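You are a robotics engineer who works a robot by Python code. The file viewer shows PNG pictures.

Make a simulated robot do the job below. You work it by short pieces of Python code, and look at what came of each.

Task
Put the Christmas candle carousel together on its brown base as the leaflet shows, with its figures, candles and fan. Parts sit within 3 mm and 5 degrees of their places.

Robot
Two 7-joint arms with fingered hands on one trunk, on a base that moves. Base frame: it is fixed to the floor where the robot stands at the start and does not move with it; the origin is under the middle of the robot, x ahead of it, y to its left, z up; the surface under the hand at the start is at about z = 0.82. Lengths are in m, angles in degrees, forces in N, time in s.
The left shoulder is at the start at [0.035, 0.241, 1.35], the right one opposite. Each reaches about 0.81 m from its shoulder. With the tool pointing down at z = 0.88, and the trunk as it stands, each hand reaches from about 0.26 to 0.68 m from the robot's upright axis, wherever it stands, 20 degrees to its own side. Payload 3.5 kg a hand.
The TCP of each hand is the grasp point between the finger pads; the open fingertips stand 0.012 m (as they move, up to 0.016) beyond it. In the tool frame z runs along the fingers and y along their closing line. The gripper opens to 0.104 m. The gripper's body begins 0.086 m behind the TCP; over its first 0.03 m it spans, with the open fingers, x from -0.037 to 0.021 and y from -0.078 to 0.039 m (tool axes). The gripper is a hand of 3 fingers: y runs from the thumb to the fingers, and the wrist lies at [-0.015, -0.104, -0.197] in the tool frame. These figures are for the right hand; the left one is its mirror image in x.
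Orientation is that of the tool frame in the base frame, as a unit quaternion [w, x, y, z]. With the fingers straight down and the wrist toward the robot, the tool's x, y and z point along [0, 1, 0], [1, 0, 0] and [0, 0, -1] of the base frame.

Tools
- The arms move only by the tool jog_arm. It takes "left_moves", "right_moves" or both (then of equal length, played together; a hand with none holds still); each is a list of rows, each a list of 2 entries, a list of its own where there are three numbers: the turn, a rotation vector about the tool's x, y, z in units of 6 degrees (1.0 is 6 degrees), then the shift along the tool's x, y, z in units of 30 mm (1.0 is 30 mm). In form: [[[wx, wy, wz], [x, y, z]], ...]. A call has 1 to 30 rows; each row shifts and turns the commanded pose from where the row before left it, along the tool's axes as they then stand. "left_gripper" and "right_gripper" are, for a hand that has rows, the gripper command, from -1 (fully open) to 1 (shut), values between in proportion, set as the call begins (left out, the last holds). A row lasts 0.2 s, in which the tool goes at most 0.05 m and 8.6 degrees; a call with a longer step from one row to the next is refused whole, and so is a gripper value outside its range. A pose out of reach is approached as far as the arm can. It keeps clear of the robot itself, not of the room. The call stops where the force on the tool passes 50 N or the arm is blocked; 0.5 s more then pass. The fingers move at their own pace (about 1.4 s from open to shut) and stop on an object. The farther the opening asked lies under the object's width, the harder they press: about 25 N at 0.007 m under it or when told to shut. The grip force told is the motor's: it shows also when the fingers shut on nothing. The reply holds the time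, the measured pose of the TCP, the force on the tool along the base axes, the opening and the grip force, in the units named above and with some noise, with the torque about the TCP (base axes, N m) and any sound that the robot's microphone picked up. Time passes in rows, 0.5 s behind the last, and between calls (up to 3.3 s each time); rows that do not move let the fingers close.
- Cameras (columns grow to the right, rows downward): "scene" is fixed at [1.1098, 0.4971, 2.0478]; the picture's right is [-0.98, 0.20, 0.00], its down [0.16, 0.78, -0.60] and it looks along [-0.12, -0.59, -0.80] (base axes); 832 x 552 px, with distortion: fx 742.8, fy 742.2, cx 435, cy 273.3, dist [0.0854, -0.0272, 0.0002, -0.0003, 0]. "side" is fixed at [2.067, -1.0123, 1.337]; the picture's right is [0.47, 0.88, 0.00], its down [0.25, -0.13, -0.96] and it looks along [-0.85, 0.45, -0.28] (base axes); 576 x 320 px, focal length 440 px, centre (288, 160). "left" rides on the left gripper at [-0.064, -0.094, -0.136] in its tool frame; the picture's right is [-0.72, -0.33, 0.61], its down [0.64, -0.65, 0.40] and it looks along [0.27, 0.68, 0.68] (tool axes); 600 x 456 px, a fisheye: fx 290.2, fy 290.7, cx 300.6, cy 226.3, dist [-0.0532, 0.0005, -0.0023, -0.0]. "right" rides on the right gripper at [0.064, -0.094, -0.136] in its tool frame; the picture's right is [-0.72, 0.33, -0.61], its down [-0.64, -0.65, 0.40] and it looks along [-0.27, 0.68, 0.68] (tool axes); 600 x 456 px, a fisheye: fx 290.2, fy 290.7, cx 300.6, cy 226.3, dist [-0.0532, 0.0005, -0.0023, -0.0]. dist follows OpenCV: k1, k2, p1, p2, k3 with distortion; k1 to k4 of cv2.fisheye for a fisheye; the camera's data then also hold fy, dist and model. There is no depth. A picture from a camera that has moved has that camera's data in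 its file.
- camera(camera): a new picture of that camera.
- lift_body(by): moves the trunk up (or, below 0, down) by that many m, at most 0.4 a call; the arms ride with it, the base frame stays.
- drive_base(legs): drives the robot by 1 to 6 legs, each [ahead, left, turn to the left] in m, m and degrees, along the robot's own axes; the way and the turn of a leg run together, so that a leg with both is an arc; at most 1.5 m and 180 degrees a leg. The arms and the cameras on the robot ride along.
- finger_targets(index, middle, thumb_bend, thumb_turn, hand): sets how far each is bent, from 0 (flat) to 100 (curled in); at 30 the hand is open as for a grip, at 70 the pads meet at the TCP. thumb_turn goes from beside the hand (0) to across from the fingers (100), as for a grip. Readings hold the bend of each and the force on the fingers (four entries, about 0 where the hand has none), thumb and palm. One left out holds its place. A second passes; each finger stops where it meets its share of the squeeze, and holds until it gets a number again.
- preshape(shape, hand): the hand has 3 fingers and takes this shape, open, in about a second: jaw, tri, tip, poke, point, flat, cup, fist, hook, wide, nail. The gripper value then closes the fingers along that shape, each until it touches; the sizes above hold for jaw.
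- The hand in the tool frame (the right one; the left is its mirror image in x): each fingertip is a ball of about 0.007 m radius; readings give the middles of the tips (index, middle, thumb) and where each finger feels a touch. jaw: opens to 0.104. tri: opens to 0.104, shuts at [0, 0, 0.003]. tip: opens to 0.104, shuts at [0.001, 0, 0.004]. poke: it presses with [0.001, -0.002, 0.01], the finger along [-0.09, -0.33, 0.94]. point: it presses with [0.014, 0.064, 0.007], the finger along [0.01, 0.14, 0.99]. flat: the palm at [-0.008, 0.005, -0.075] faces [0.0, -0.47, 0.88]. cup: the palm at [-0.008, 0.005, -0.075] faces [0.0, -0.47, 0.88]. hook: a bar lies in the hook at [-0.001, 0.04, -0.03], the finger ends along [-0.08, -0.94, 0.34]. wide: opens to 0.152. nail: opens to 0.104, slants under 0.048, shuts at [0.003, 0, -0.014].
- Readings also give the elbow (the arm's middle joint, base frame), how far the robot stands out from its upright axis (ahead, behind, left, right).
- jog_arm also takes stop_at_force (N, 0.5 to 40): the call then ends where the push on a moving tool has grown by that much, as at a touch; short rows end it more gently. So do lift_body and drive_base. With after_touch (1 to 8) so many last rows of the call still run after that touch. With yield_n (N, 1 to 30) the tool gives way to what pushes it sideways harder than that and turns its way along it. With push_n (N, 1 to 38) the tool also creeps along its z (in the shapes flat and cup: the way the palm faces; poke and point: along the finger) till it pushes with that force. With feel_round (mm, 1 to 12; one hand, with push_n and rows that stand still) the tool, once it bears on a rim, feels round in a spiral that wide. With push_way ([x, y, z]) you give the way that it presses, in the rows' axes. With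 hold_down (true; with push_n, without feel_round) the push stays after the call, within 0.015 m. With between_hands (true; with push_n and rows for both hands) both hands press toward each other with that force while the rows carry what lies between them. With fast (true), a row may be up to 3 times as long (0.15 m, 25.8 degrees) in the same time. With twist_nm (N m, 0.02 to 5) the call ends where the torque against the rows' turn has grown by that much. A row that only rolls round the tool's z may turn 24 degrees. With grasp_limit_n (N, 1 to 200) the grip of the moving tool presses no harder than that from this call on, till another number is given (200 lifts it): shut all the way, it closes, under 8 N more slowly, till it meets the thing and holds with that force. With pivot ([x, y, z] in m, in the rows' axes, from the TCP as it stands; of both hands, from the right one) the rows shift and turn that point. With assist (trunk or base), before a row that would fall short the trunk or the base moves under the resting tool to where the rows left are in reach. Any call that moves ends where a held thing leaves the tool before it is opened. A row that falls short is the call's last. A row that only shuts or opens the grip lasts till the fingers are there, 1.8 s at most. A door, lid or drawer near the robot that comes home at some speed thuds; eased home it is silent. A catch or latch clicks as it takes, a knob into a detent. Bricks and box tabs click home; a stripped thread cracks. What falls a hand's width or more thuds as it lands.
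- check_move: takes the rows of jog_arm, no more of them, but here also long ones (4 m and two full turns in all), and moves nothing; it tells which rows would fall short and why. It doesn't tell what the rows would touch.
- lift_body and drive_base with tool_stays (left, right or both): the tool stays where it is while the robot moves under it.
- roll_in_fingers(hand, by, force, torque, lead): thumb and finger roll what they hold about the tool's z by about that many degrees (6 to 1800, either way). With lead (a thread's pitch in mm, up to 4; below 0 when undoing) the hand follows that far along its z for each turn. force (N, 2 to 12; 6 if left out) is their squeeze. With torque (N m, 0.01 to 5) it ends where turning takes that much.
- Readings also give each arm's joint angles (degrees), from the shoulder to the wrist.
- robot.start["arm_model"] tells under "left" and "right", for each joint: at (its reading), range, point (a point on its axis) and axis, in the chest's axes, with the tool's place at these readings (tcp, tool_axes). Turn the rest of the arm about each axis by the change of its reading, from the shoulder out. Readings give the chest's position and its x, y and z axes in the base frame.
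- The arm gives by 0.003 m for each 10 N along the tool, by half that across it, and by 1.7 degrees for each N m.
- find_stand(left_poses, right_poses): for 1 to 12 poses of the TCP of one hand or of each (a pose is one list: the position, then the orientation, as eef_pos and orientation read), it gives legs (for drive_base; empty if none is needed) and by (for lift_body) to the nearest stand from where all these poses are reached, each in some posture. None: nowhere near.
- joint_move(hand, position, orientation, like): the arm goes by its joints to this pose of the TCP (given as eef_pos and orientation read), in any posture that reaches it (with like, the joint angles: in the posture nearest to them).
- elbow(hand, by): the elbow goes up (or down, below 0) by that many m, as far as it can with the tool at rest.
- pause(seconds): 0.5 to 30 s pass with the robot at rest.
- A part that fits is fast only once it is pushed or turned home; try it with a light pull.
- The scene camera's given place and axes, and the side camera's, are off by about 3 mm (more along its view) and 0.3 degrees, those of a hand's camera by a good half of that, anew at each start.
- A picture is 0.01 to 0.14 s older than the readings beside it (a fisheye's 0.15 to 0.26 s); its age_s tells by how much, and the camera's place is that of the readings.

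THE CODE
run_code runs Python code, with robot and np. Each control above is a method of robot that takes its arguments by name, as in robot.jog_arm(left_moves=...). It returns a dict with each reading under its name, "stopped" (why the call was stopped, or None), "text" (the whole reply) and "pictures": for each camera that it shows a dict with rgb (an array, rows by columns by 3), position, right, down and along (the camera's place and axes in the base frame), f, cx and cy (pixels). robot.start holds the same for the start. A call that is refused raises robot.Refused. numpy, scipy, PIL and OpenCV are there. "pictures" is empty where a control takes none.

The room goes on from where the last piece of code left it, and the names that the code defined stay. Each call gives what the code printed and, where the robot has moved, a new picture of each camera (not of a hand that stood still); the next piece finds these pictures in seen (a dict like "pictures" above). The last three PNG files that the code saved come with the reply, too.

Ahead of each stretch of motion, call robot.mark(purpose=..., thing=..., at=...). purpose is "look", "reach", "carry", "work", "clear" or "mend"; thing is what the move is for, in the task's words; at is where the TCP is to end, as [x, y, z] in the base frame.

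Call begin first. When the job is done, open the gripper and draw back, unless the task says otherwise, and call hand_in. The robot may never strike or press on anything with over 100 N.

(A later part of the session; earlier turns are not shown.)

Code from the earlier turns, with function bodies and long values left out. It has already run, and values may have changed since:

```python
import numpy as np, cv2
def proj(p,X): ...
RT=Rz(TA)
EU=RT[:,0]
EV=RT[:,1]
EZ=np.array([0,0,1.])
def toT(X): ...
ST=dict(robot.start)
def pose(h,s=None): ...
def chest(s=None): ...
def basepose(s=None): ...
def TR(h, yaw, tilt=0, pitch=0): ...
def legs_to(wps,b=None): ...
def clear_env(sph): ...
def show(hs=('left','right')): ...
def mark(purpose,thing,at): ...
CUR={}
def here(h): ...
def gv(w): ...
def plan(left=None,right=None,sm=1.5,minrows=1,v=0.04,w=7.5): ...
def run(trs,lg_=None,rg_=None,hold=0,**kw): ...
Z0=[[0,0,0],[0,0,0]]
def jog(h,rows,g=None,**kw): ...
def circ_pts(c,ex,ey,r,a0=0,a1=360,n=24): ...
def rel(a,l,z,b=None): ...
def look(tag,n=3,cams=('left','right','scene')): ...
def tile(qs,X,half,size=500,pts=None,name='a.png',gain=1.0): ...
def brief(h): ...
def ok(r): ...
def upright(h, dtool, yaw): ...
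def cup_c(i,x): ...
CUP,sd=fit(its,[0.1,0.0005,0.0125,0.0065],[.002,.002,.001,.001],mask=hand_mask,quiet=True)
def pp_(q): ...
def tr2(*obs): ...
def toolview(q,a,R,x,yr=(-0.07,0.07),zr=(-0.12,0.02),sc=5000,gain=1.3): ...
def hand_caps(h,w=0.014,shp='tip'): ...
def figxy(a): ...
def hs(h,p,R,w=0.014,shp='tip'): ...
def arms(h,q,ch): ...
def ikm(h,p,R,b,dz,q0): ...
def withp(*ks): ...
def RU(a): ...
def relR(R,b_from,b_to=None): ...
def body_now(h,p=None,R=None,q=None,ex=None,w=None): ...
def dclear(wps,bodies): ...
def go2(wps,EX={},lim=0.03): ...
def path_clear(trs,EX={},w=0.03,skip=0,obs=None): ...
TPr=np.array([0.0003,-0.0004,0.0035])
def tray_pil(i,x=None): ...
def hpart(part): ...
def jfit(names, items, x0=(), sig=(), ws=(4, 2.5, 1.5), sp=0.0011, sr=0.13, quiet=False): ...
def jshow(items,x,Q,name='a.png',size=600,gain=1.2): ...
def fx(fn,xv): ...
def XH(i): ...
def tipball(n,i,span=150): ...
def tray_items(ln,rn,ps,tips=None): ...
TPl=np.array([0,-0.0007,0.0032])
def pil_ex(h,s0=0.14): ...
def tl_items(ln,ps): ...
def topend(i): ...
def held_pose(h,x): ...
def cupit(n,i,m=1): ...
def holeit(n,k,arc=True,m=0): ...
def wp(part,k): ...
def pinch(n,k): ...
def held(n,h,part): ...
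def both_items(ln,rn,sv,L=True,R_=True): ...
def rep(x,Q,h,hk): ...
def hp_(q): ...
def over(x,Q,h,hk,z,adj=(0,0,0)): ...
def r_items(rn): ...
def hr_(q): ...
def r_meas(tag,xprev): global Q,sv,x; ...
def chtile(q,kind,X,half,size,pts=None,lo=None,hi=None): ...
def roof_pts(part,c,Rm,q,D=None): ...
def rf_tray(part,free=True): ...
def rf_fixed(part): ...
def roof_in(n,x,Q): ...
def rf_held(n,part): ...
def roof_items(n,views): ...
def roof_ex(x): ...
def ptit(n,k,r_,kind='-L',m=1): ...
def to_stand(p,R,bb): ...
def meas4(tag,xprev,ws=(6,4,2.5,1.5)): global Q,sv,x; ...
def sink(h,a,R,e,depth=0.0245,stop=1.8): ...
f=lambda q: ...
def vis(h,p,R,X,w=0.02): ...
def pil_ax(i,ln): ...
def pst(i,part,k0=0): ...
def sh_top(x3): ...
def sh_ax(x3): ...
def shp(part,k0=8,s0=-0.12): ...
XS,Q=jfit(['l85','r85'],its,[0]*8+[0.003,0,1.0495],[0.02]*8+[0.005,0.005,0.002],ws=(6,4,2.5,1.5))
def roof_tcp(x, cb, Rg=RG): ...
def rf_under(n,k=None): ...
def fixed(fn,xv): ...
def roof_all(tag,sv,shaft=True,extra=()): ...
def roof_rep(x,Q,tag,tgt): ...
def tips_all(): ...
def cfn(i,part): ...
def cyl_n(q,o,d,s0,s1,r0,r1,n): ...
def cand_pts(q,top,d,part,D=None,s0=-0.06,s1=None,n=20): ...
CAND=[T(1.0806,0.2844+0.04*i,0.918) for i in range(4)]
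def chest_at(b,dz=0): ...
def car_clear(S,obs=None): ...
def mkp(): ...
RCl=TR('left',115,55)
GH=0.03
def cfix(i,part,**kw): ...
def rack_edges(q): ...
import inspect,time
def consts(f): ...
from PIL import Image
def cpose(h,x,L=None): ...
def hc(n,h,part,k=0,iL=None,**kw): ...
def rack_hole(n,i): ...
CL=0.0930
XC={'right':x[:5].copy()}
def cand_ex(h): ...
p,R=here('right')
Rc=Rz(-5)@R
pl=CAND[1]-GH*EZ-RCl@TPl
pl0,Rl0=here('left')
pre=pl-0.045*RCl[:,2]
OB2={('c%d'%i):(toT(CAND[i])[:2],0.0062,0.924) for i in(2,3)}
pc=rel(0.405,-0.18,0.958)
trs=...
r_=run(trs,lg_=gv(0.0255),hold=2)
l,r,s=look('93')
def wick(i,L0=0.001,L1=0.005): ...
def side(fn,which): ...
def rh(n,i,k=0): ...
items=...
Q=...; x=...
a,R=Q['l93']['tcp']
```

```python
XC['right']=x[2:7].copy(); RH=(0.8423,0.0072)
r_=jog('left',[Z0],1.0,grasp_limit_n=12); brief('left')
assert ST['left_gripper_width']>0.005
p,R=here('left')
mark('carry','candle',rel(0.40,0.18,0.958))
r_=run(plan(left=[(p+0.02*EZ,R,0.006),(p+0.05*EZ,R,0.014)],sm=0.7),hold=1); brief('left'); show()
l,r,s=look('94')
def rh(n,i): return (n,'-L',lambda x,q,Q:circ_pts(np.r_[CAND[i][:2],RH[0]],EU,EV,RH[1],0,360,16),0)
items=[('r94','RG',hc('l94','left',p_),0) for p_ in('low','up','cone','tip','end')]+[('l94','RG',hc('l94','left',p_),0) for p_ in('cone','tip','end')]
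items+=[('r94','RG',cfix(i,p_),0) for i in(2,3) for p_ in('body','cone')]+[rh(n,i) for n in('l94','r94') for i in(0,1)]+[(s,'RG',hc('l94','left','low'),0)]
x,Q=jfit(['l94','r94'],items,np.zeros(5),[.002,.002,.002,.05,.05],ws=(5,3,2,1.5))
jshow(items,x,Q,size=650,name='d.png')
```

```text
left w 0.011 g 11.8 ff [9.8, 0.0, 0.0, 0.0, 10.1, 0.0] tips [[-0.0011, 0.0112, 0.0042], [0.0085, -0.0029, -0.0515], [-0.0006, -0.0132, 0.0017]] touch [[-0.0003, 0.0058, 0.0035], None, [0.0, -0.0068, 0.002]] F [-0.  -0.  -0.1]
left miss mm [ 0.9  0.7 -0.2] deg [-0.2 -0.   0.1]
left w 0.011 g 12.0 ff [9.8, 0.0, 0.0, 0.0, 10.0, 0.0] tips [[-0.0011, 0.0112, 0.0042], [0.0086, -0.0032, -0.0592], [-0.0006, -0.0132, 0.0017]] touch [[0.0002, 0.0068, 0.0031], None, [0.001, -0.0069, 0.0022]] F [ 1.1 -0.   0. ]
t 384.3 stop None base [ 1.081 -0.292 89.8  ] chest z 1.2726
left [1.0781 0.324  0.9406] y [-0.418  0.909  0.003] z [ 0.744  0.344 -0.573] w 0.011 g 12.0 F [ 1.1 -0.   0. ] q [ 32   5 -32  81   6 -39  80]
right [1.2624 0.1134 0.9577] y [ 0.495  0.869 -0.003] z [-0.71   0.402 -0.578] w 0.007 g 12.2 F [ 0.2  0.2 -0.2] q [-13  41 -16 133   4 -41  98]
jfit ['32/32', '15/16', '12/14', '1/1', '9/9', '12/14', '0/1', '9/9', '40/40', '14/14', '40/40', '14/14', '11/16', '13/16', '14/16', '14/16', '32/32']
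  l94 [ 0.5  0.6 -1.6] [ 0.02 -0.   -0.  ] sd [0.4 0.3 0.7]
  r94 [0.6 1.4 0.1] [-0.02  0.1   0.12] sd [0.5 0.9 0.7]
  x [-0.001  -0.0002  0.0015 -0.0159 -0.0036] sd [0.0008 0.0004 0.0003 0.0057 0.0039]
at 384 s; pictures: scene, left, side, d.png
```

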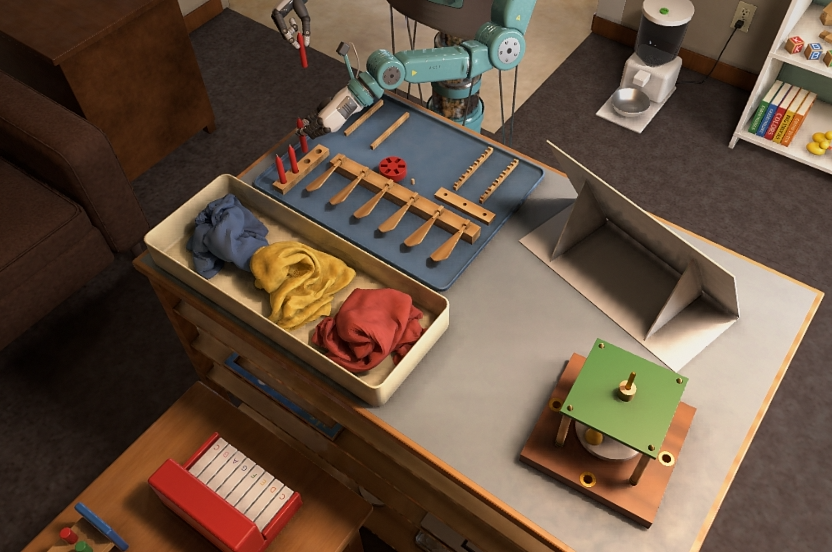

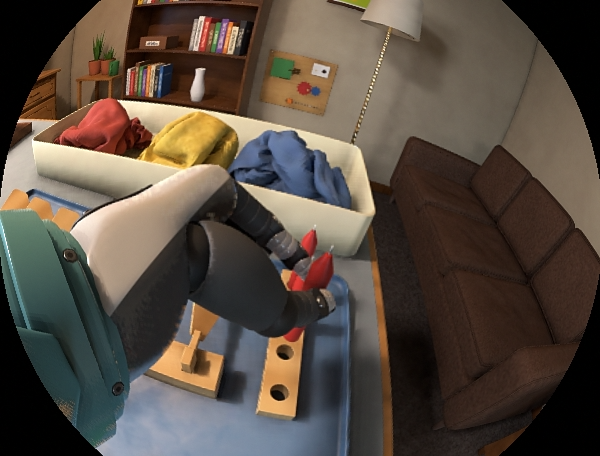

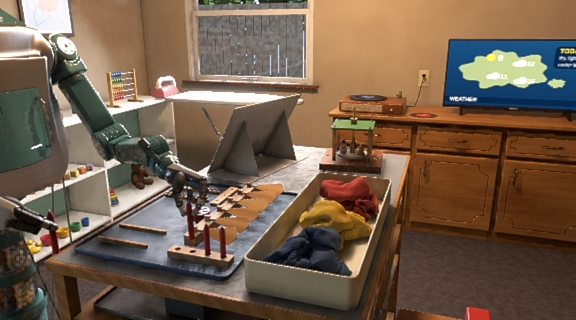

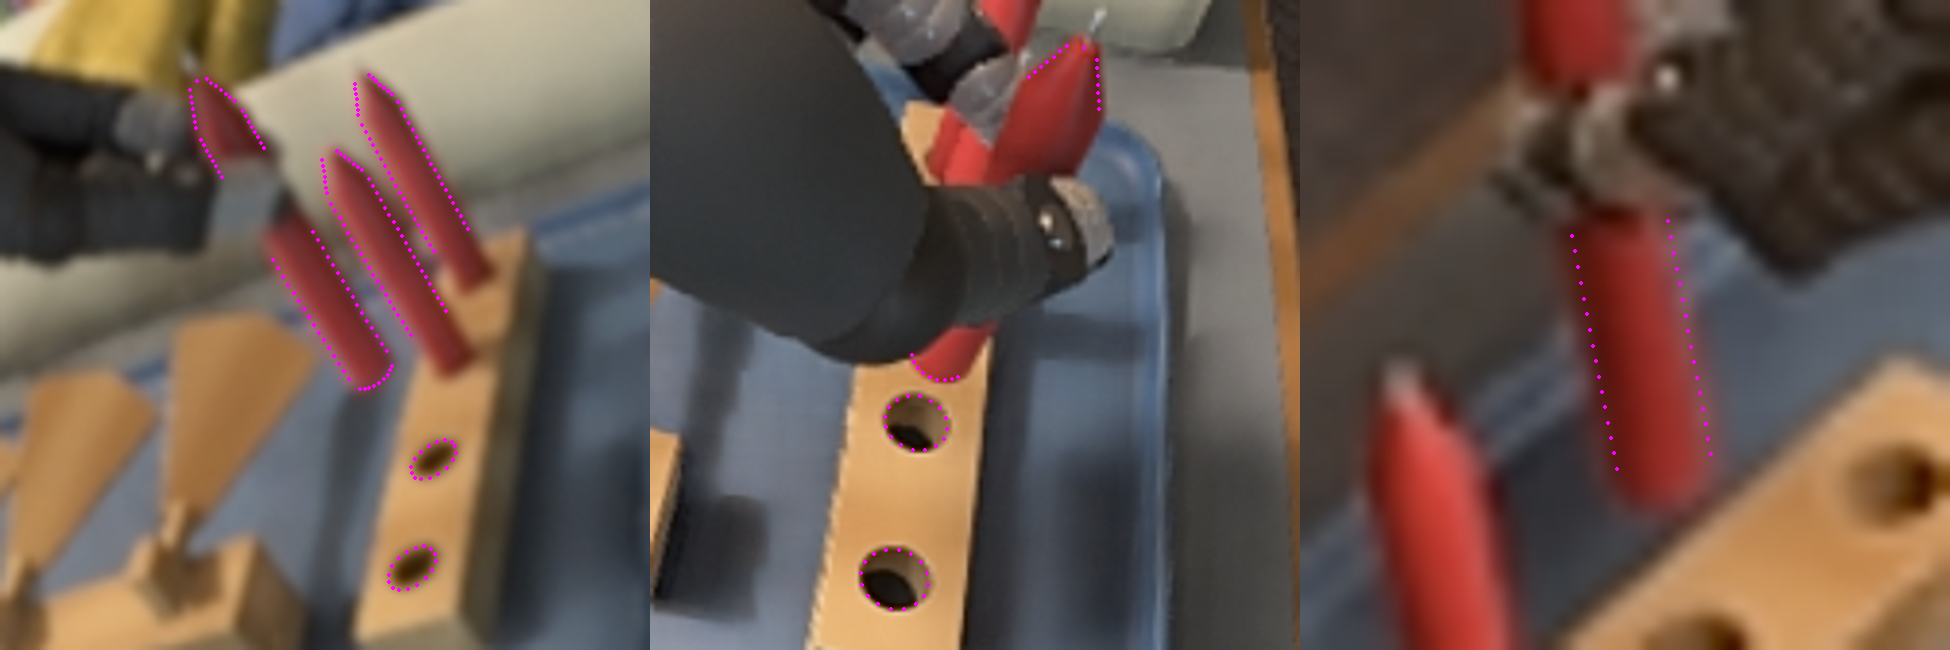

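```python
XC['left']=x.copy()
p,R=here('left'); pcl=rel(0.40,0.17,0.96)
trs=plan(left=[(p+0.012*EZ-0.04*EU-0.05*EV,R),(pcl,R)])
EXC={h:cand_ex(h) for h in('left','right')}
path_clear(trs,EXC,0.012,obs=OB2)
B={'left':body_now('left',pcl,R,None,EXC['left']),'right':body_now('right',ex=EXC['right'])}
for w_ in ([(-0.2,-0.425,90),(-0.30,0.535,0)],[(-0.2,-0.43,90),(-0.31,0.535,0)],[(-0.25,-0.43,90),(-0.31,0.535,0)]):
    print(w_,np.round(legs_to(w_),2).tolist(),dclear(w_,B))
```

```text
left ik 0.0000 margin 11 j4 [-15  39 -12 133  15 -39  85] c2:19 c2:29 c2:61 table:67 table:68 table:69 table:70 table:72 table:73 table:73
hands 0.218
[(-0.2, -0.425, 90), (-0.3, 0.535, 0)] [[-0.14, 1.28, 0.2], [0.68, 0.83, -90.0]] {'base': 0.042, 'lleaf': 0.014, 'ltable': 0.074, 'lcar': 0.064, 'rleaf': 0.033, 'rtable': 0.073, 'rcar': 0.065}
[(-0.2, -0.43, 90), (-0.31, 0.535, 0)] [[-0.14, 1.28, 0.2], [0.67, 0.84, -90.0]] {'base': 0.042, 'lleaf': 0.015, 'ltable': 0.074, 'lcar': 0.068, 'rleaf': 0.041, 'rtable': 0.073, 'rcar': 0.068}
[(-0.25, -0.43, 90), (-0.31, 0.535, 0)] [[-0.14, 1.33, 0.2], [0.71, 0.8, -90.0]] {'base': 0.042, 'lleaf': 0.014, 'ltable': 0.074, 'lcar': 0.068, 'rleaf': 0.04, 'rtable': 0.073, 'rcar': 0.068}
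at 384 s; pictures: none, as the robot has not moved
```

```python
w_=[(0.80,-0.43,90),(-0.2,-0.43,90),(-0.31,0.535,0)]
c=dclear(w_,B); print(c)
assert min(c.values())>0.03
r_=run(trs); ok(r_)
mark('carry','candle',cup_c(1,CUP)+0.065*EZ)
go2(w_,EXC); show(); brief('left'); brief('right')
```

```text
{'base': 0.042, 'ltable': 0.074, 'lcar': 0.068, 'rleaf': 0.041, 'rtable': 0.073, 'rcar': 0.068}
left miss mm [ 0.2 -0.5  0.5] deg [ 0.   0.  -0.1]
{'base': 0.042, 'ltable': 0.074, 'lcar': 0.069, 'rleaf': 0.041, 'rtable': 0.073, 'rcar': 0.069}
{'cut short': 'leg 3'}
base [-0.304  0.539 -0.1  ]
t 398.7 stop None base [-0.304  0.539 -0.1  ] chest z 1.2723
left [0.0964 0.7097 0.9605] y [0.909 0.418 0.005] z [ 0.345 -0.744 -0.573] w 0.0098 g 4.8 F [0.5 0.7 0.9] q [-15  41 -13 133  13 -38  89]
right [0.1038 0.3574 0.9587] y [ 0.865 -0.502 -0.003] z [ 0.409  0.707 -0.576] w 0.0063 g 12.2 F [-0.9  0.   0.1] q [-13  41 -16 134   4 -42  98]
left w 0.0098 g 4.8 ff [4.8, 0.1, 0.0, 0.1, 4.8, 0.0] tips [[-0.0011, 0.0112, 0.0042], [0.0082, -0.0027, -0.0582], [0.0006, -0.0131, 0.0027]] touch [[0.0011, 0.0058, 0.0027], None, [0.0013, -0.0071, 0.0022]] F [0.5 0.7 0.9]
right w 0.0063 g 12.2 ff [11.7, 0.1, 0.0, 0.0, 11.4, 0.0] tips [[0.0005, 0.0097, 0.0036], [-0.0078, -0.0017, -0.0592], [0.0006, -0.0134, 0.0028]] touch [[0.0005, 0.0063, 0.0043], None, [0.0, -0.0081, 0.0026]] F [-0.9  0.   0.1]
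at 399 s; pictures: scene, right, left, side
```

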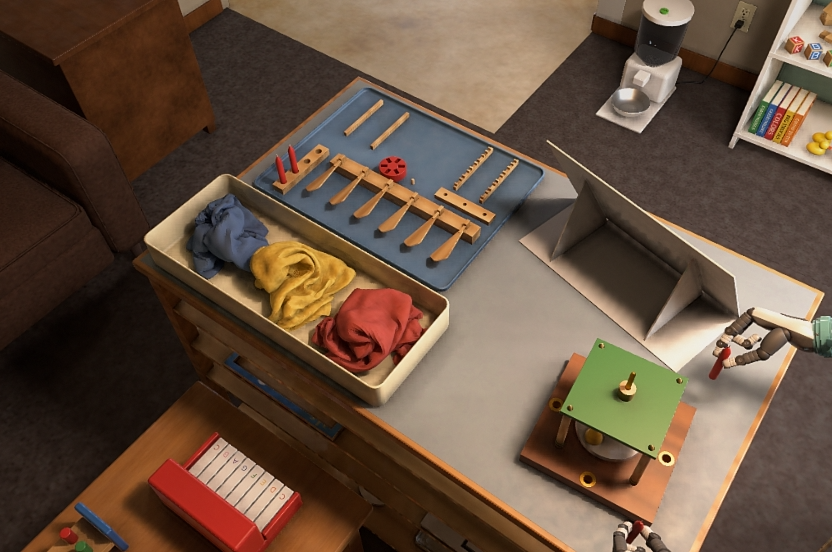

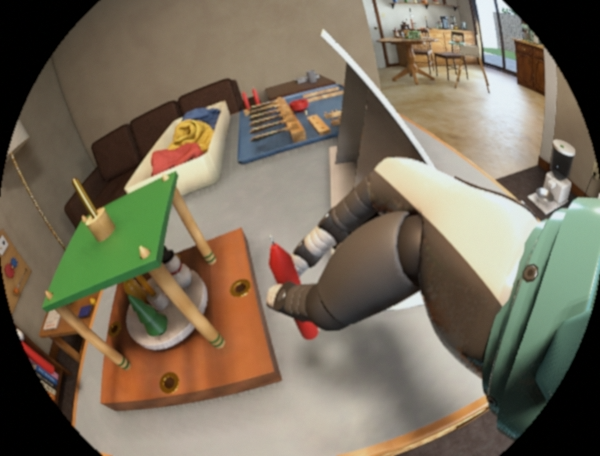

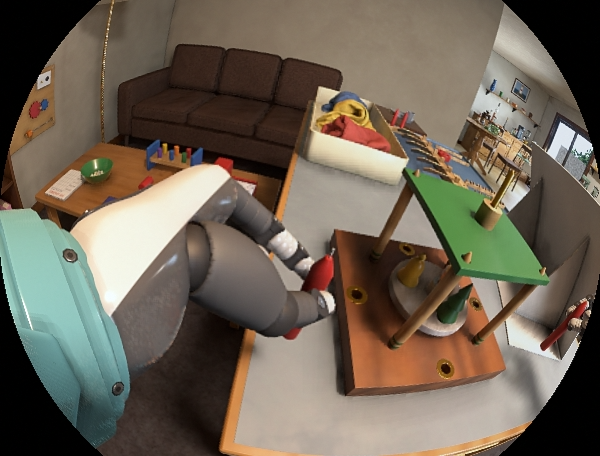

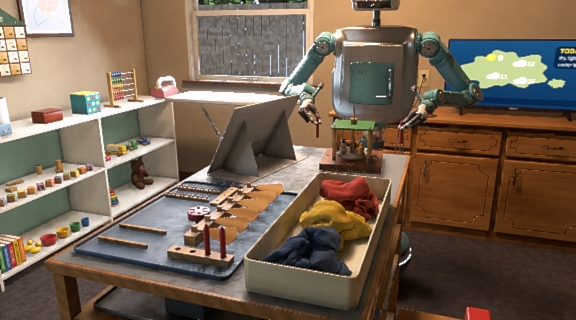

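```python
l,r,s=look('95')
def own(n,h,k): return [(n,'RG',hc(n,h,p_,k),0) for p_ in('cone','tip','end')]+[(n,'RG',hc(n,h,'up',k,s0=-0.021),0),(n,'RG',hc(n,h,'low',k,s1=-0.083),0)]
def other(v,n,h,k,parts=('low','cone','end')): return [(v,'RG',hc(n,h,p_,k),0) for p_ in parts]
def stat(n,cups,pils): return [cupit(n,i) for i in cups]+[(n,'col',fixed(pst(i,'body'),XS),1) for i in pils]
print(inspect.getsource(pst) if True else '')
tile([l,r,s],pose('left')[0]-0.02*EZ,0.06,600,name='a.png')
tile([l,r,s],pose('right')[0]-0.02*EZ,0.06,600,name='b.png')
```

```text
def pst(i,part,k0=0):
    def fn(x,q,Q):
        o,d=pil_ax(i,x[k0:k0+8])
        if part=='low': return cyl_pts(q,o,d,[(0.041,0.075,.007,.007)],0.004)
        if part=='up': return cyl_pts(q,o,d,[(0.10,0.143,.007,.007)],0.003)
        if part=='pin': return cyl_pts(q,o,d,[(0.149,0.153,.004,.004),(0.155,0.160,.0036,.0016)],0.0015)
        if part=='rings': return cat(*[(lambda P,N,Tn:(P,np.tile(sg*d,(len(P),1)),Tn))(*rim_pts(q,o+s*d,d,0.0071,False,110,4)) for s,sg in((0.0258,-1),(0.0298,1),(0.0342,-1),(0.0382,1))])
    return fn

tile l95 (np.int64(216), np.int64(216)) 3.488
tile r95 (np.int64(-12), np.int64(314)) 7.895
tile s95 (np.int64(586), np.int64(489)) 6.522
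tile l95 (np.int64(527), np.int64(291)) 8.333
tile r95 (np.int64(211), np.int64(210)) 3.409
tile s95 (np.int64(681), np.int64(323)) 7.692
at 399 s; pictures: a.png, b.png
```

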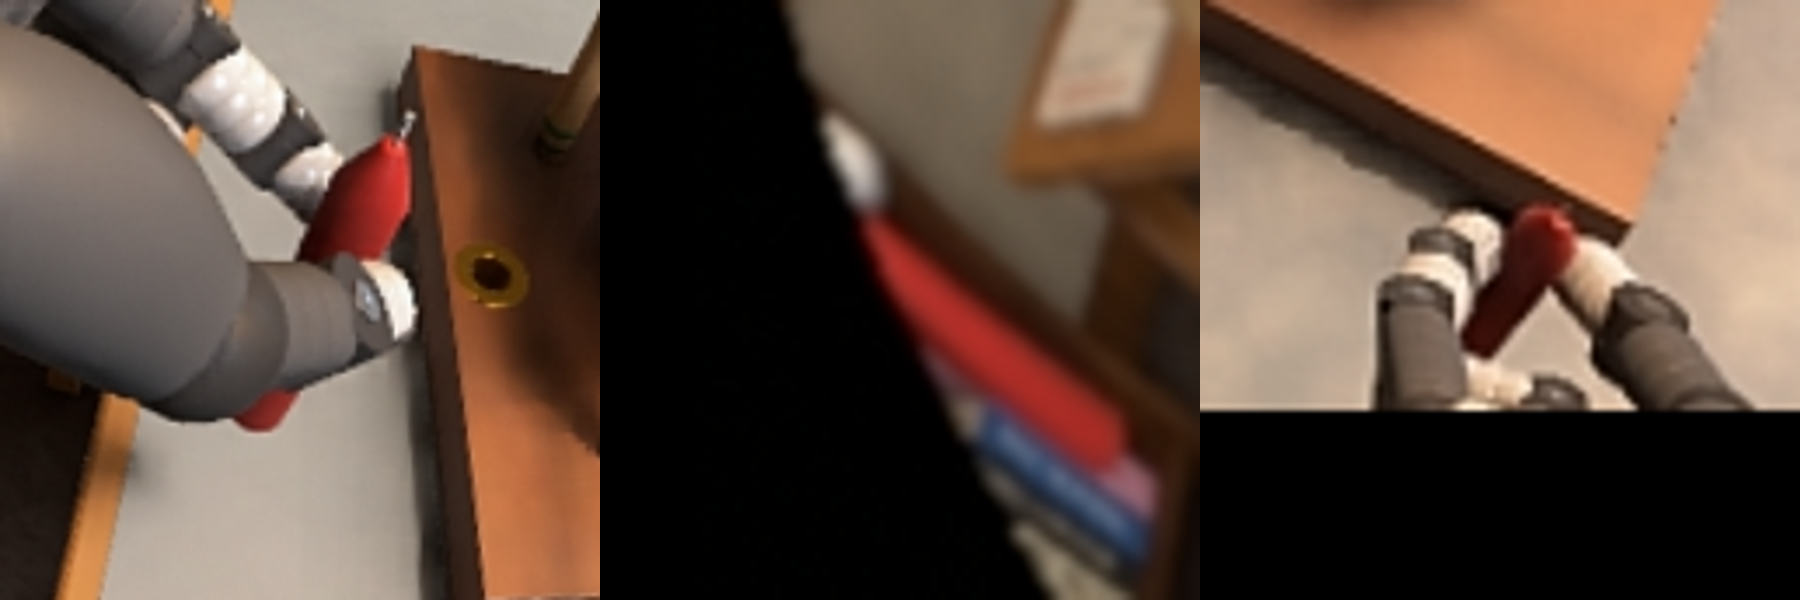

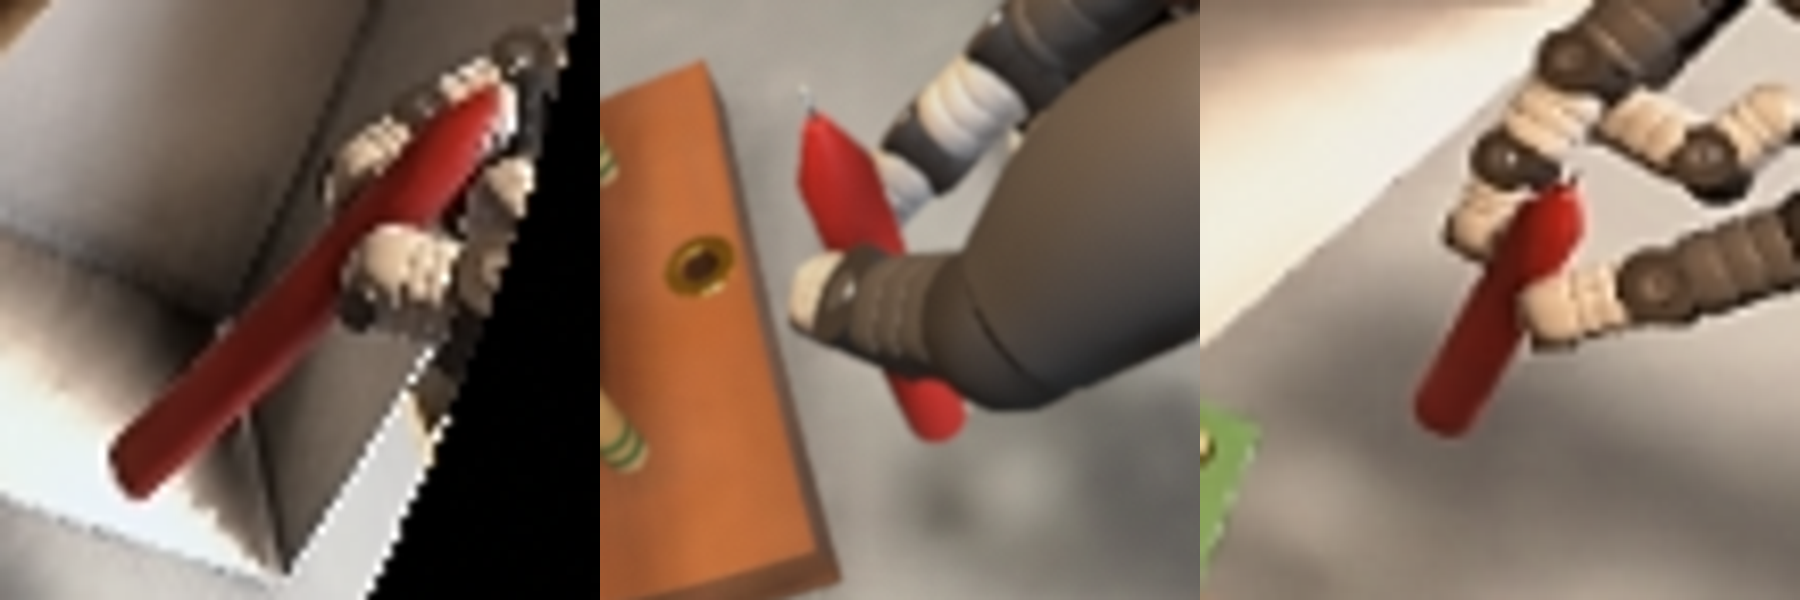

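```python
def stat(n,cups,pils=()): return [cupit(n,i) for i in cups]+[(n,'col',fixed(pst(i,'low'),XS),1) for i in pils]
def crep(x,Q,h,i):
    k=0 if h=='left' else 5; n=[n for n in Q if n[0]==h[0]][0]; a,R=Q[n]['tcp']; t,dt_=cpose(h,x[k:k+5]); ot=t-CL*dt_; o=a+R@ot; d=R@dt_
    print(h,'foot-cup mm',((o-cup_c(i,CUP))@RT*1000).round(1),'lean',np.degrees((d@RT)[:2]).round(1),'tool',ot.round(4),dt_.round(3)); return a,R,ot,dt_
items=own('l95','left',0)+own('r95','right',5)+other('r95','l95','left',0,('low','end'))+other('l95','r95','right',5)+other(s,'r95','right',5,('low','end'))+stat('l95',(1,2))+stat('r95',(2,3))
SG5=[.002,.0015,.0015,.05,.05]
x,Q=jfit(['l95','r95'],items,np.r_[XC['left'],XC['right']],SG5*2,ws=(5,3,2,1.5))
ML=crep(x,Q,'left',1); MR=crep(x,Q,'right',3)
jshow(items,x,Q,size=650,name='c.png')
```

```text
jfit ['14/14', '1/1', '8/9', '8/16', '16/32', '14/14', '0/1', '9/9', '15/16', '27/32', '32/32', '9/9', '31/32', '13/14', '9/9', '32/32', '9/9', '20/24', '19/24', '24/24', '21/24']
  l95 [ 0.7  1.4 -1.1] [ 0.02  0.01 -0.06] sd [0.4 0.4 0.5]
  r95 [ 0.4  0.4 -1. ] [0.14 0.05 0.04] sd [0.4 0.3 0.4]
  x [-0.002  -0.0001  0.0006 -0.0449 -0.0226  0.0007 -0.0014 -0.0015  0.0116 -0.001 ] sd [0.0006 0.0004 0.0004 0.0043 0.0041 0.0005 0.0003 0.0003 0.0037 0.003 ]
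left foot-cup mm [-93.8  78.2  42. ] lean [-2.  -2.4] tool [0.0544 0.0021 0.0387] [-0.831 -0.045 -0.554]
right foot-cup mm [-110.3  -72.5   44. ] lean [ 0.8 -0.4] tool [-0.0516 -0.0025  0.038 ] [ 0.819  0.012 -0.574]
at 399 s; pictures: c.png
```

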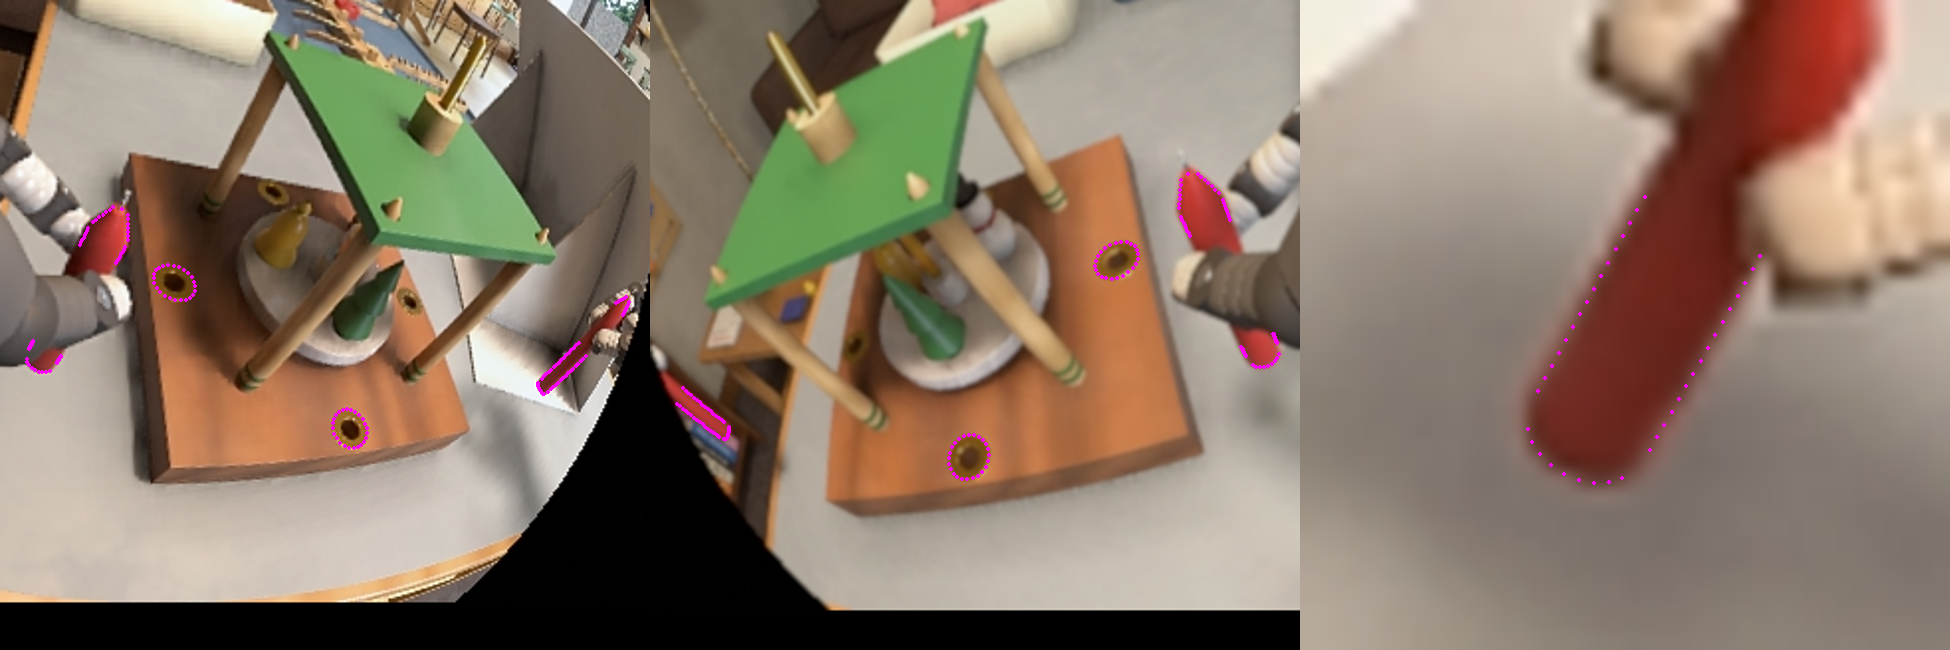

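```python
XC['left']=x[:5].copy(); XC['right']=x[5:].copy(); EXC={h:cand_ex(h) for h in('left','right')}
def chover(h,M,i,yaw,hv=0.003):
    a,R,ot,dt_=M; CUR[h]=(a,R); Rn=upright(h,dt_,yaw); pf=cup_c(i,CUP)+hv*EZ-Rn@ot
    mid=pf+0.018*EZ; 
    return [(mid+0.25*(a-mid)*np.array([1,1,0.3]),Rn,0.03),(pf+0.008*EZ,Rn,0.014),(pf,Rn,0.005)]
trs=plan(left=chover('left',ML,1,25),right=chover('right',MR,3,-30),sm=1.2)
path_clear(trs,{},0.012)
for h,M,i in(('left',ML,1),('right',MR,3)): print(h,[((p_+R_@M[2]-cup_c(i,CUP))@RT*1000).round().tolist() for p_,R_ in trs[h]])
```

```text
left ik 0.0000 margin 11 j4 [  9  25 -27 110  12 -40  84] roof:98 roof:90 roof:73 bp3:57 bp3:47 roof:42 roof:39 roof:39 roof:42 roof:43
right ik 0.0000 margin 11 j4 [ 11  23 -29 107   0 -41  92] leaf:36 leaf:32 leaf:29 leaf:39 bp4:35 bp4:34 roof:33 roof:32 bp4:33 bp4:33
hands 0.174
left [[-94.0, 78.0, 42.0], [-85.0, 71.0, 40.0], [-65.0, 54.0, 34.0], [-45.0, 37.0, 28.0], [-27.0, 21.0, 23.0], [-15.0, 12.0, 18.0], [-6.0, 5.0, 14.0], [-0.0, 0.0, 9.0], [0.0, 0.0, 5.0], [0.0, 0.0, 3.0]]
right [[-110.0, -72.0, 44.0], [-100.0, -66.0, 41.0], [-77.0, -51.0, 36.0], [-54.0, -35.0, 29.0], [-32.0, -21.0, 24.0], [-18.0, -12.0, 19.0], [-8.0, -5.0, 14.0], [-1.0, -0.0, 10.0], [0.0, 0.0, 5.0], [0.0, 0.0, 3.0]]
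at 399 s; pictures: none, as the robot has not moved
```

```python
mark('carry','candles',trs['left'][-1][0])
r_=run(trs,hold=2,stop_at_force=None) if False else run(trs,hold=2); ok(r_); brief('left'); brief('right')
l,r,s=look('96')
tile([l,r,s],cup_c(1,CUP)+0.015*EZ,0.04,600,name='a.png')
tile([l,r,s],cup_c(3,CUP)+0.015*EZ,0.04,600,name='b.png')
```

```text
left miss mm [-1.4 -0.2  0.4] deg [ 0.2 -0.  -0.1]
right miss mm [0.4 0.7 0.2] deg [-0.1 -0.2  0.2]
left w 0.0117 g 5.2 ff [4.8, 0.0, 0.1, 0.0, 4.7, 0.0] tips [[-0.0011, 0.0112, 0.0042], [0.0082, -0.0027, -0.0582], [0.0008, -0.0123, 0.0016]] touch [[-0.0006, 0.006, 0.0033], None, [-0.0001, -0.0067, 0.0019]] F [-0.4  0.1 -0.3]
right w 0.0064 g 12.3 ff [11.4, 0.0, 0.0, 0.0, 11.3, 0.0] tips [[0.0005, 0.0097, 0.0036], [-0.0078, -0.0017, -0.0592], [0.0004, -0.0133, 0.0022]] touch [[-0.0002, 0.0054, 0.0039], None, [0.0005, -0.008, 0.0015]] F [-0.3  0.  -0.1]
tile l96 (np.int64(241), np.int64(274)) 5.882
tile r96 (np.int64(71), np.int64(342)) 8.571
tile s96 (np.int64(563), np.int64(449)) 11.538
tile l96 (np.int64(443), np.int64(304)) 9.375
tile r96 (np.int64(255), np.int64(272)) 5.66
tile s96 (np.int64(609), np.int64(359)) 13.043
at 401 s; pictures: scene, right, left, side, a.png, b.png
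```

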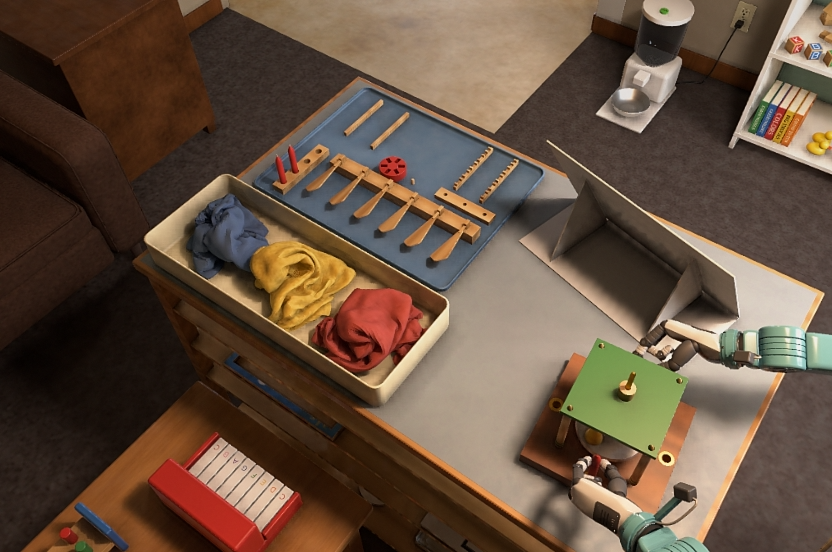

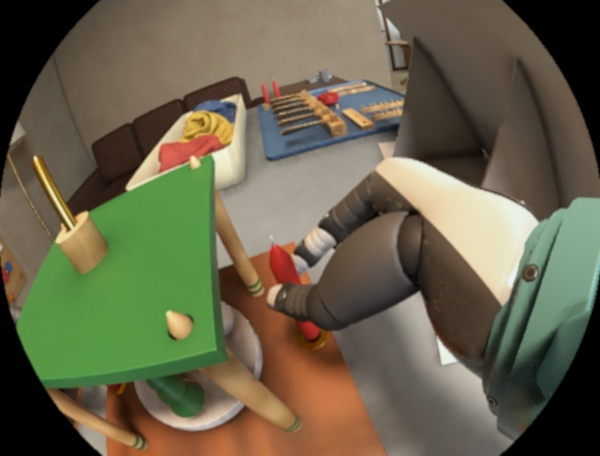

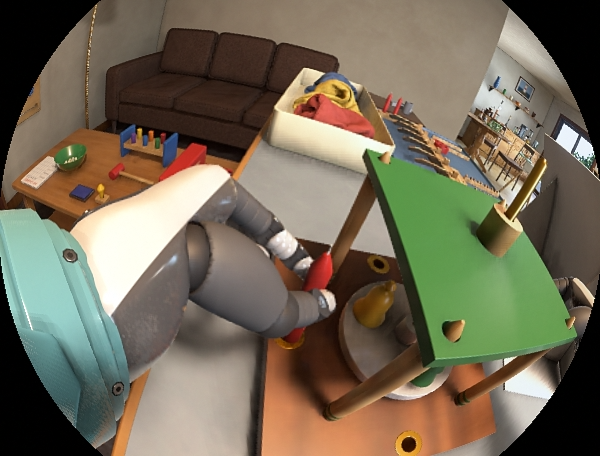

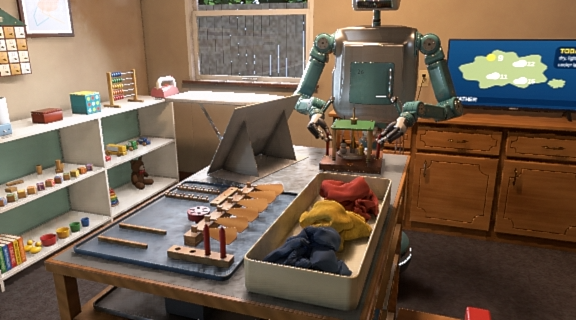

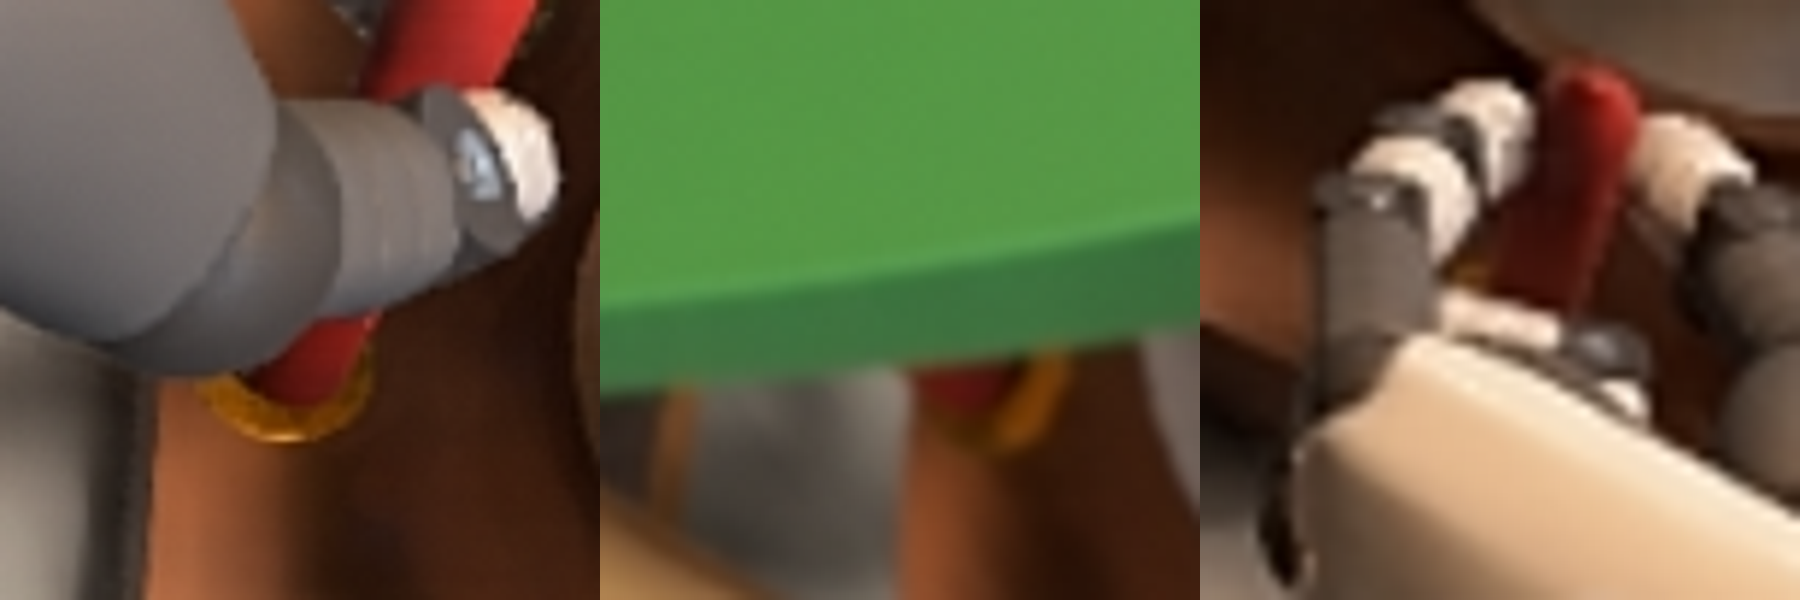

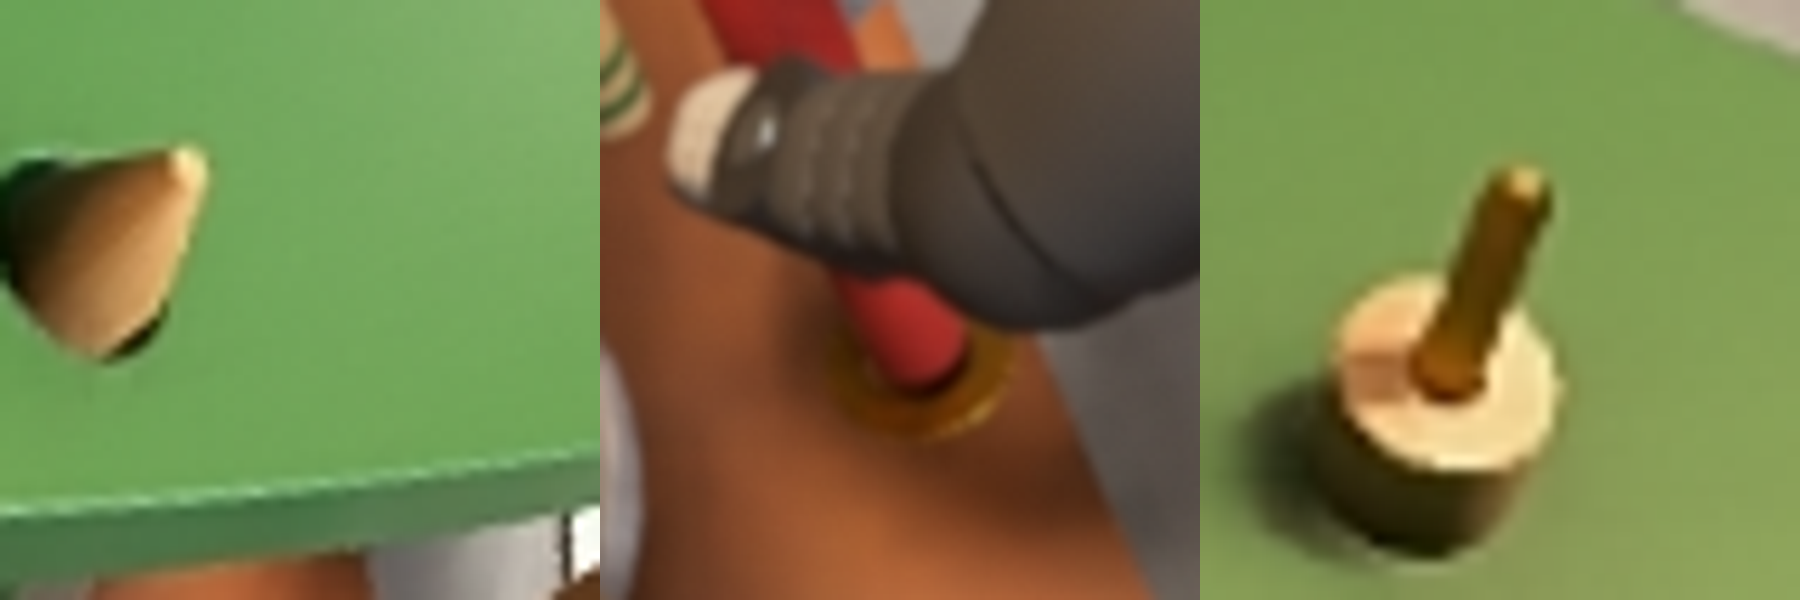

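```python
def cuparc(n,i,span=170,rad=None,kind='col',w=1,m=0,npt=16):
    def fn(x,q,Q):
        c=cup_c(i,CUP); v=(q['position']-c)@RT; t=np.degrees(np.arctan2(v[1],v[0])); return circ_pts(c,EU,EV,CUP[2] if rad is None else rad,t-span/2,t+span/2,npt)
    return (n,kind,fn,m,w)
def rings(n,i): return (n,'GR' if 0 else 'col',fixed(pst(i,'rings'),XS),1)
def lowp(n,i): return (n,'col',fixed(pst(i,'low'),XS),1)
print([toT(pil_ax(i,XS[:8])[0]).round(3) for i in range(4)])
def own2(n,h,k): return [(n,'RG',hc(n,h,p_,k),0) for p_ in('cone','end')]+[(n,'RG',hc(n,h,'up',k,s0=-0.019),0),(n,'RG',hc(n,h,'low',k,s1=-0.085,m=0.001),0,0.5)]
items=own2('l96','left',0)+own2('r96','right',5)+[cuparc('l96',1),cuparc('r96',3),cupit('l96',0),cupit('l96',2),lowp('l96',2),lowp('r96',0),lowp('r96',3),lowp('r96',2)]
x,Q=jfit(['l96','r96'],items,np.r_[XC['left'],XC['right']],[.0006,.0005,.0005,.02,.02]*2,ws=(4,3,2,1.5))
ML=crep(x,Q,'left',1); MR=crep(x,Q,'right',3)
jshow(items,x,Q,size=800,name='c.png')
jshow([items[i] for i in(1,3,8,5,7,9)],x,Q,size=700,name='d.png')
```

```text
[array([0.276, 0.473, 0.827]), array([0.263, 0.605, 0.828]), array([0.131, 0.592, 0.828]), array([0.144, 0.461, 0.827])]
jfit ['13/14', '9/9', '13/16', '16/32', '12/14', '9/9', '16/16', '26/32', '10/16', '15/16', '18/24', '16/24', '12/18', '18/18', '16/18', '13/18']
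  l96 [ 0.9  0.1 -0.9] [0.1  0.01 0.02] sd [0.1 0.3 0.4]
  r96 [-0.2 -0.9 -1.4] [-0.05 -0.07 -0.  ] sd [0.2 0.1 0.5]
  x [-0.0022 -0.0005  0.0009 -0.0098  0.0038  0.0006 -0.0012 -0.0019  0.0061  0.0053] sd [0.0006 0.0003 0.0003 0.0068 0.006  0.0006 0.0003 0.0003 0.0072 0.0059]
left foot-cup mm [-1.6 -2.7  2.2] lean [1.2 2. ] tool [ 0.0538 -0.0005  0.04  ] [-0.817 -0.01  -0.577]
right foot-cup mm [ 0.4 -0.9  1.6] lean [-0.3  0.7] tool [-0.0521 -0.002   0.0375] [ 0.822  0.006 -0.569]
at 401 s; pictures: c.png, d.png
```

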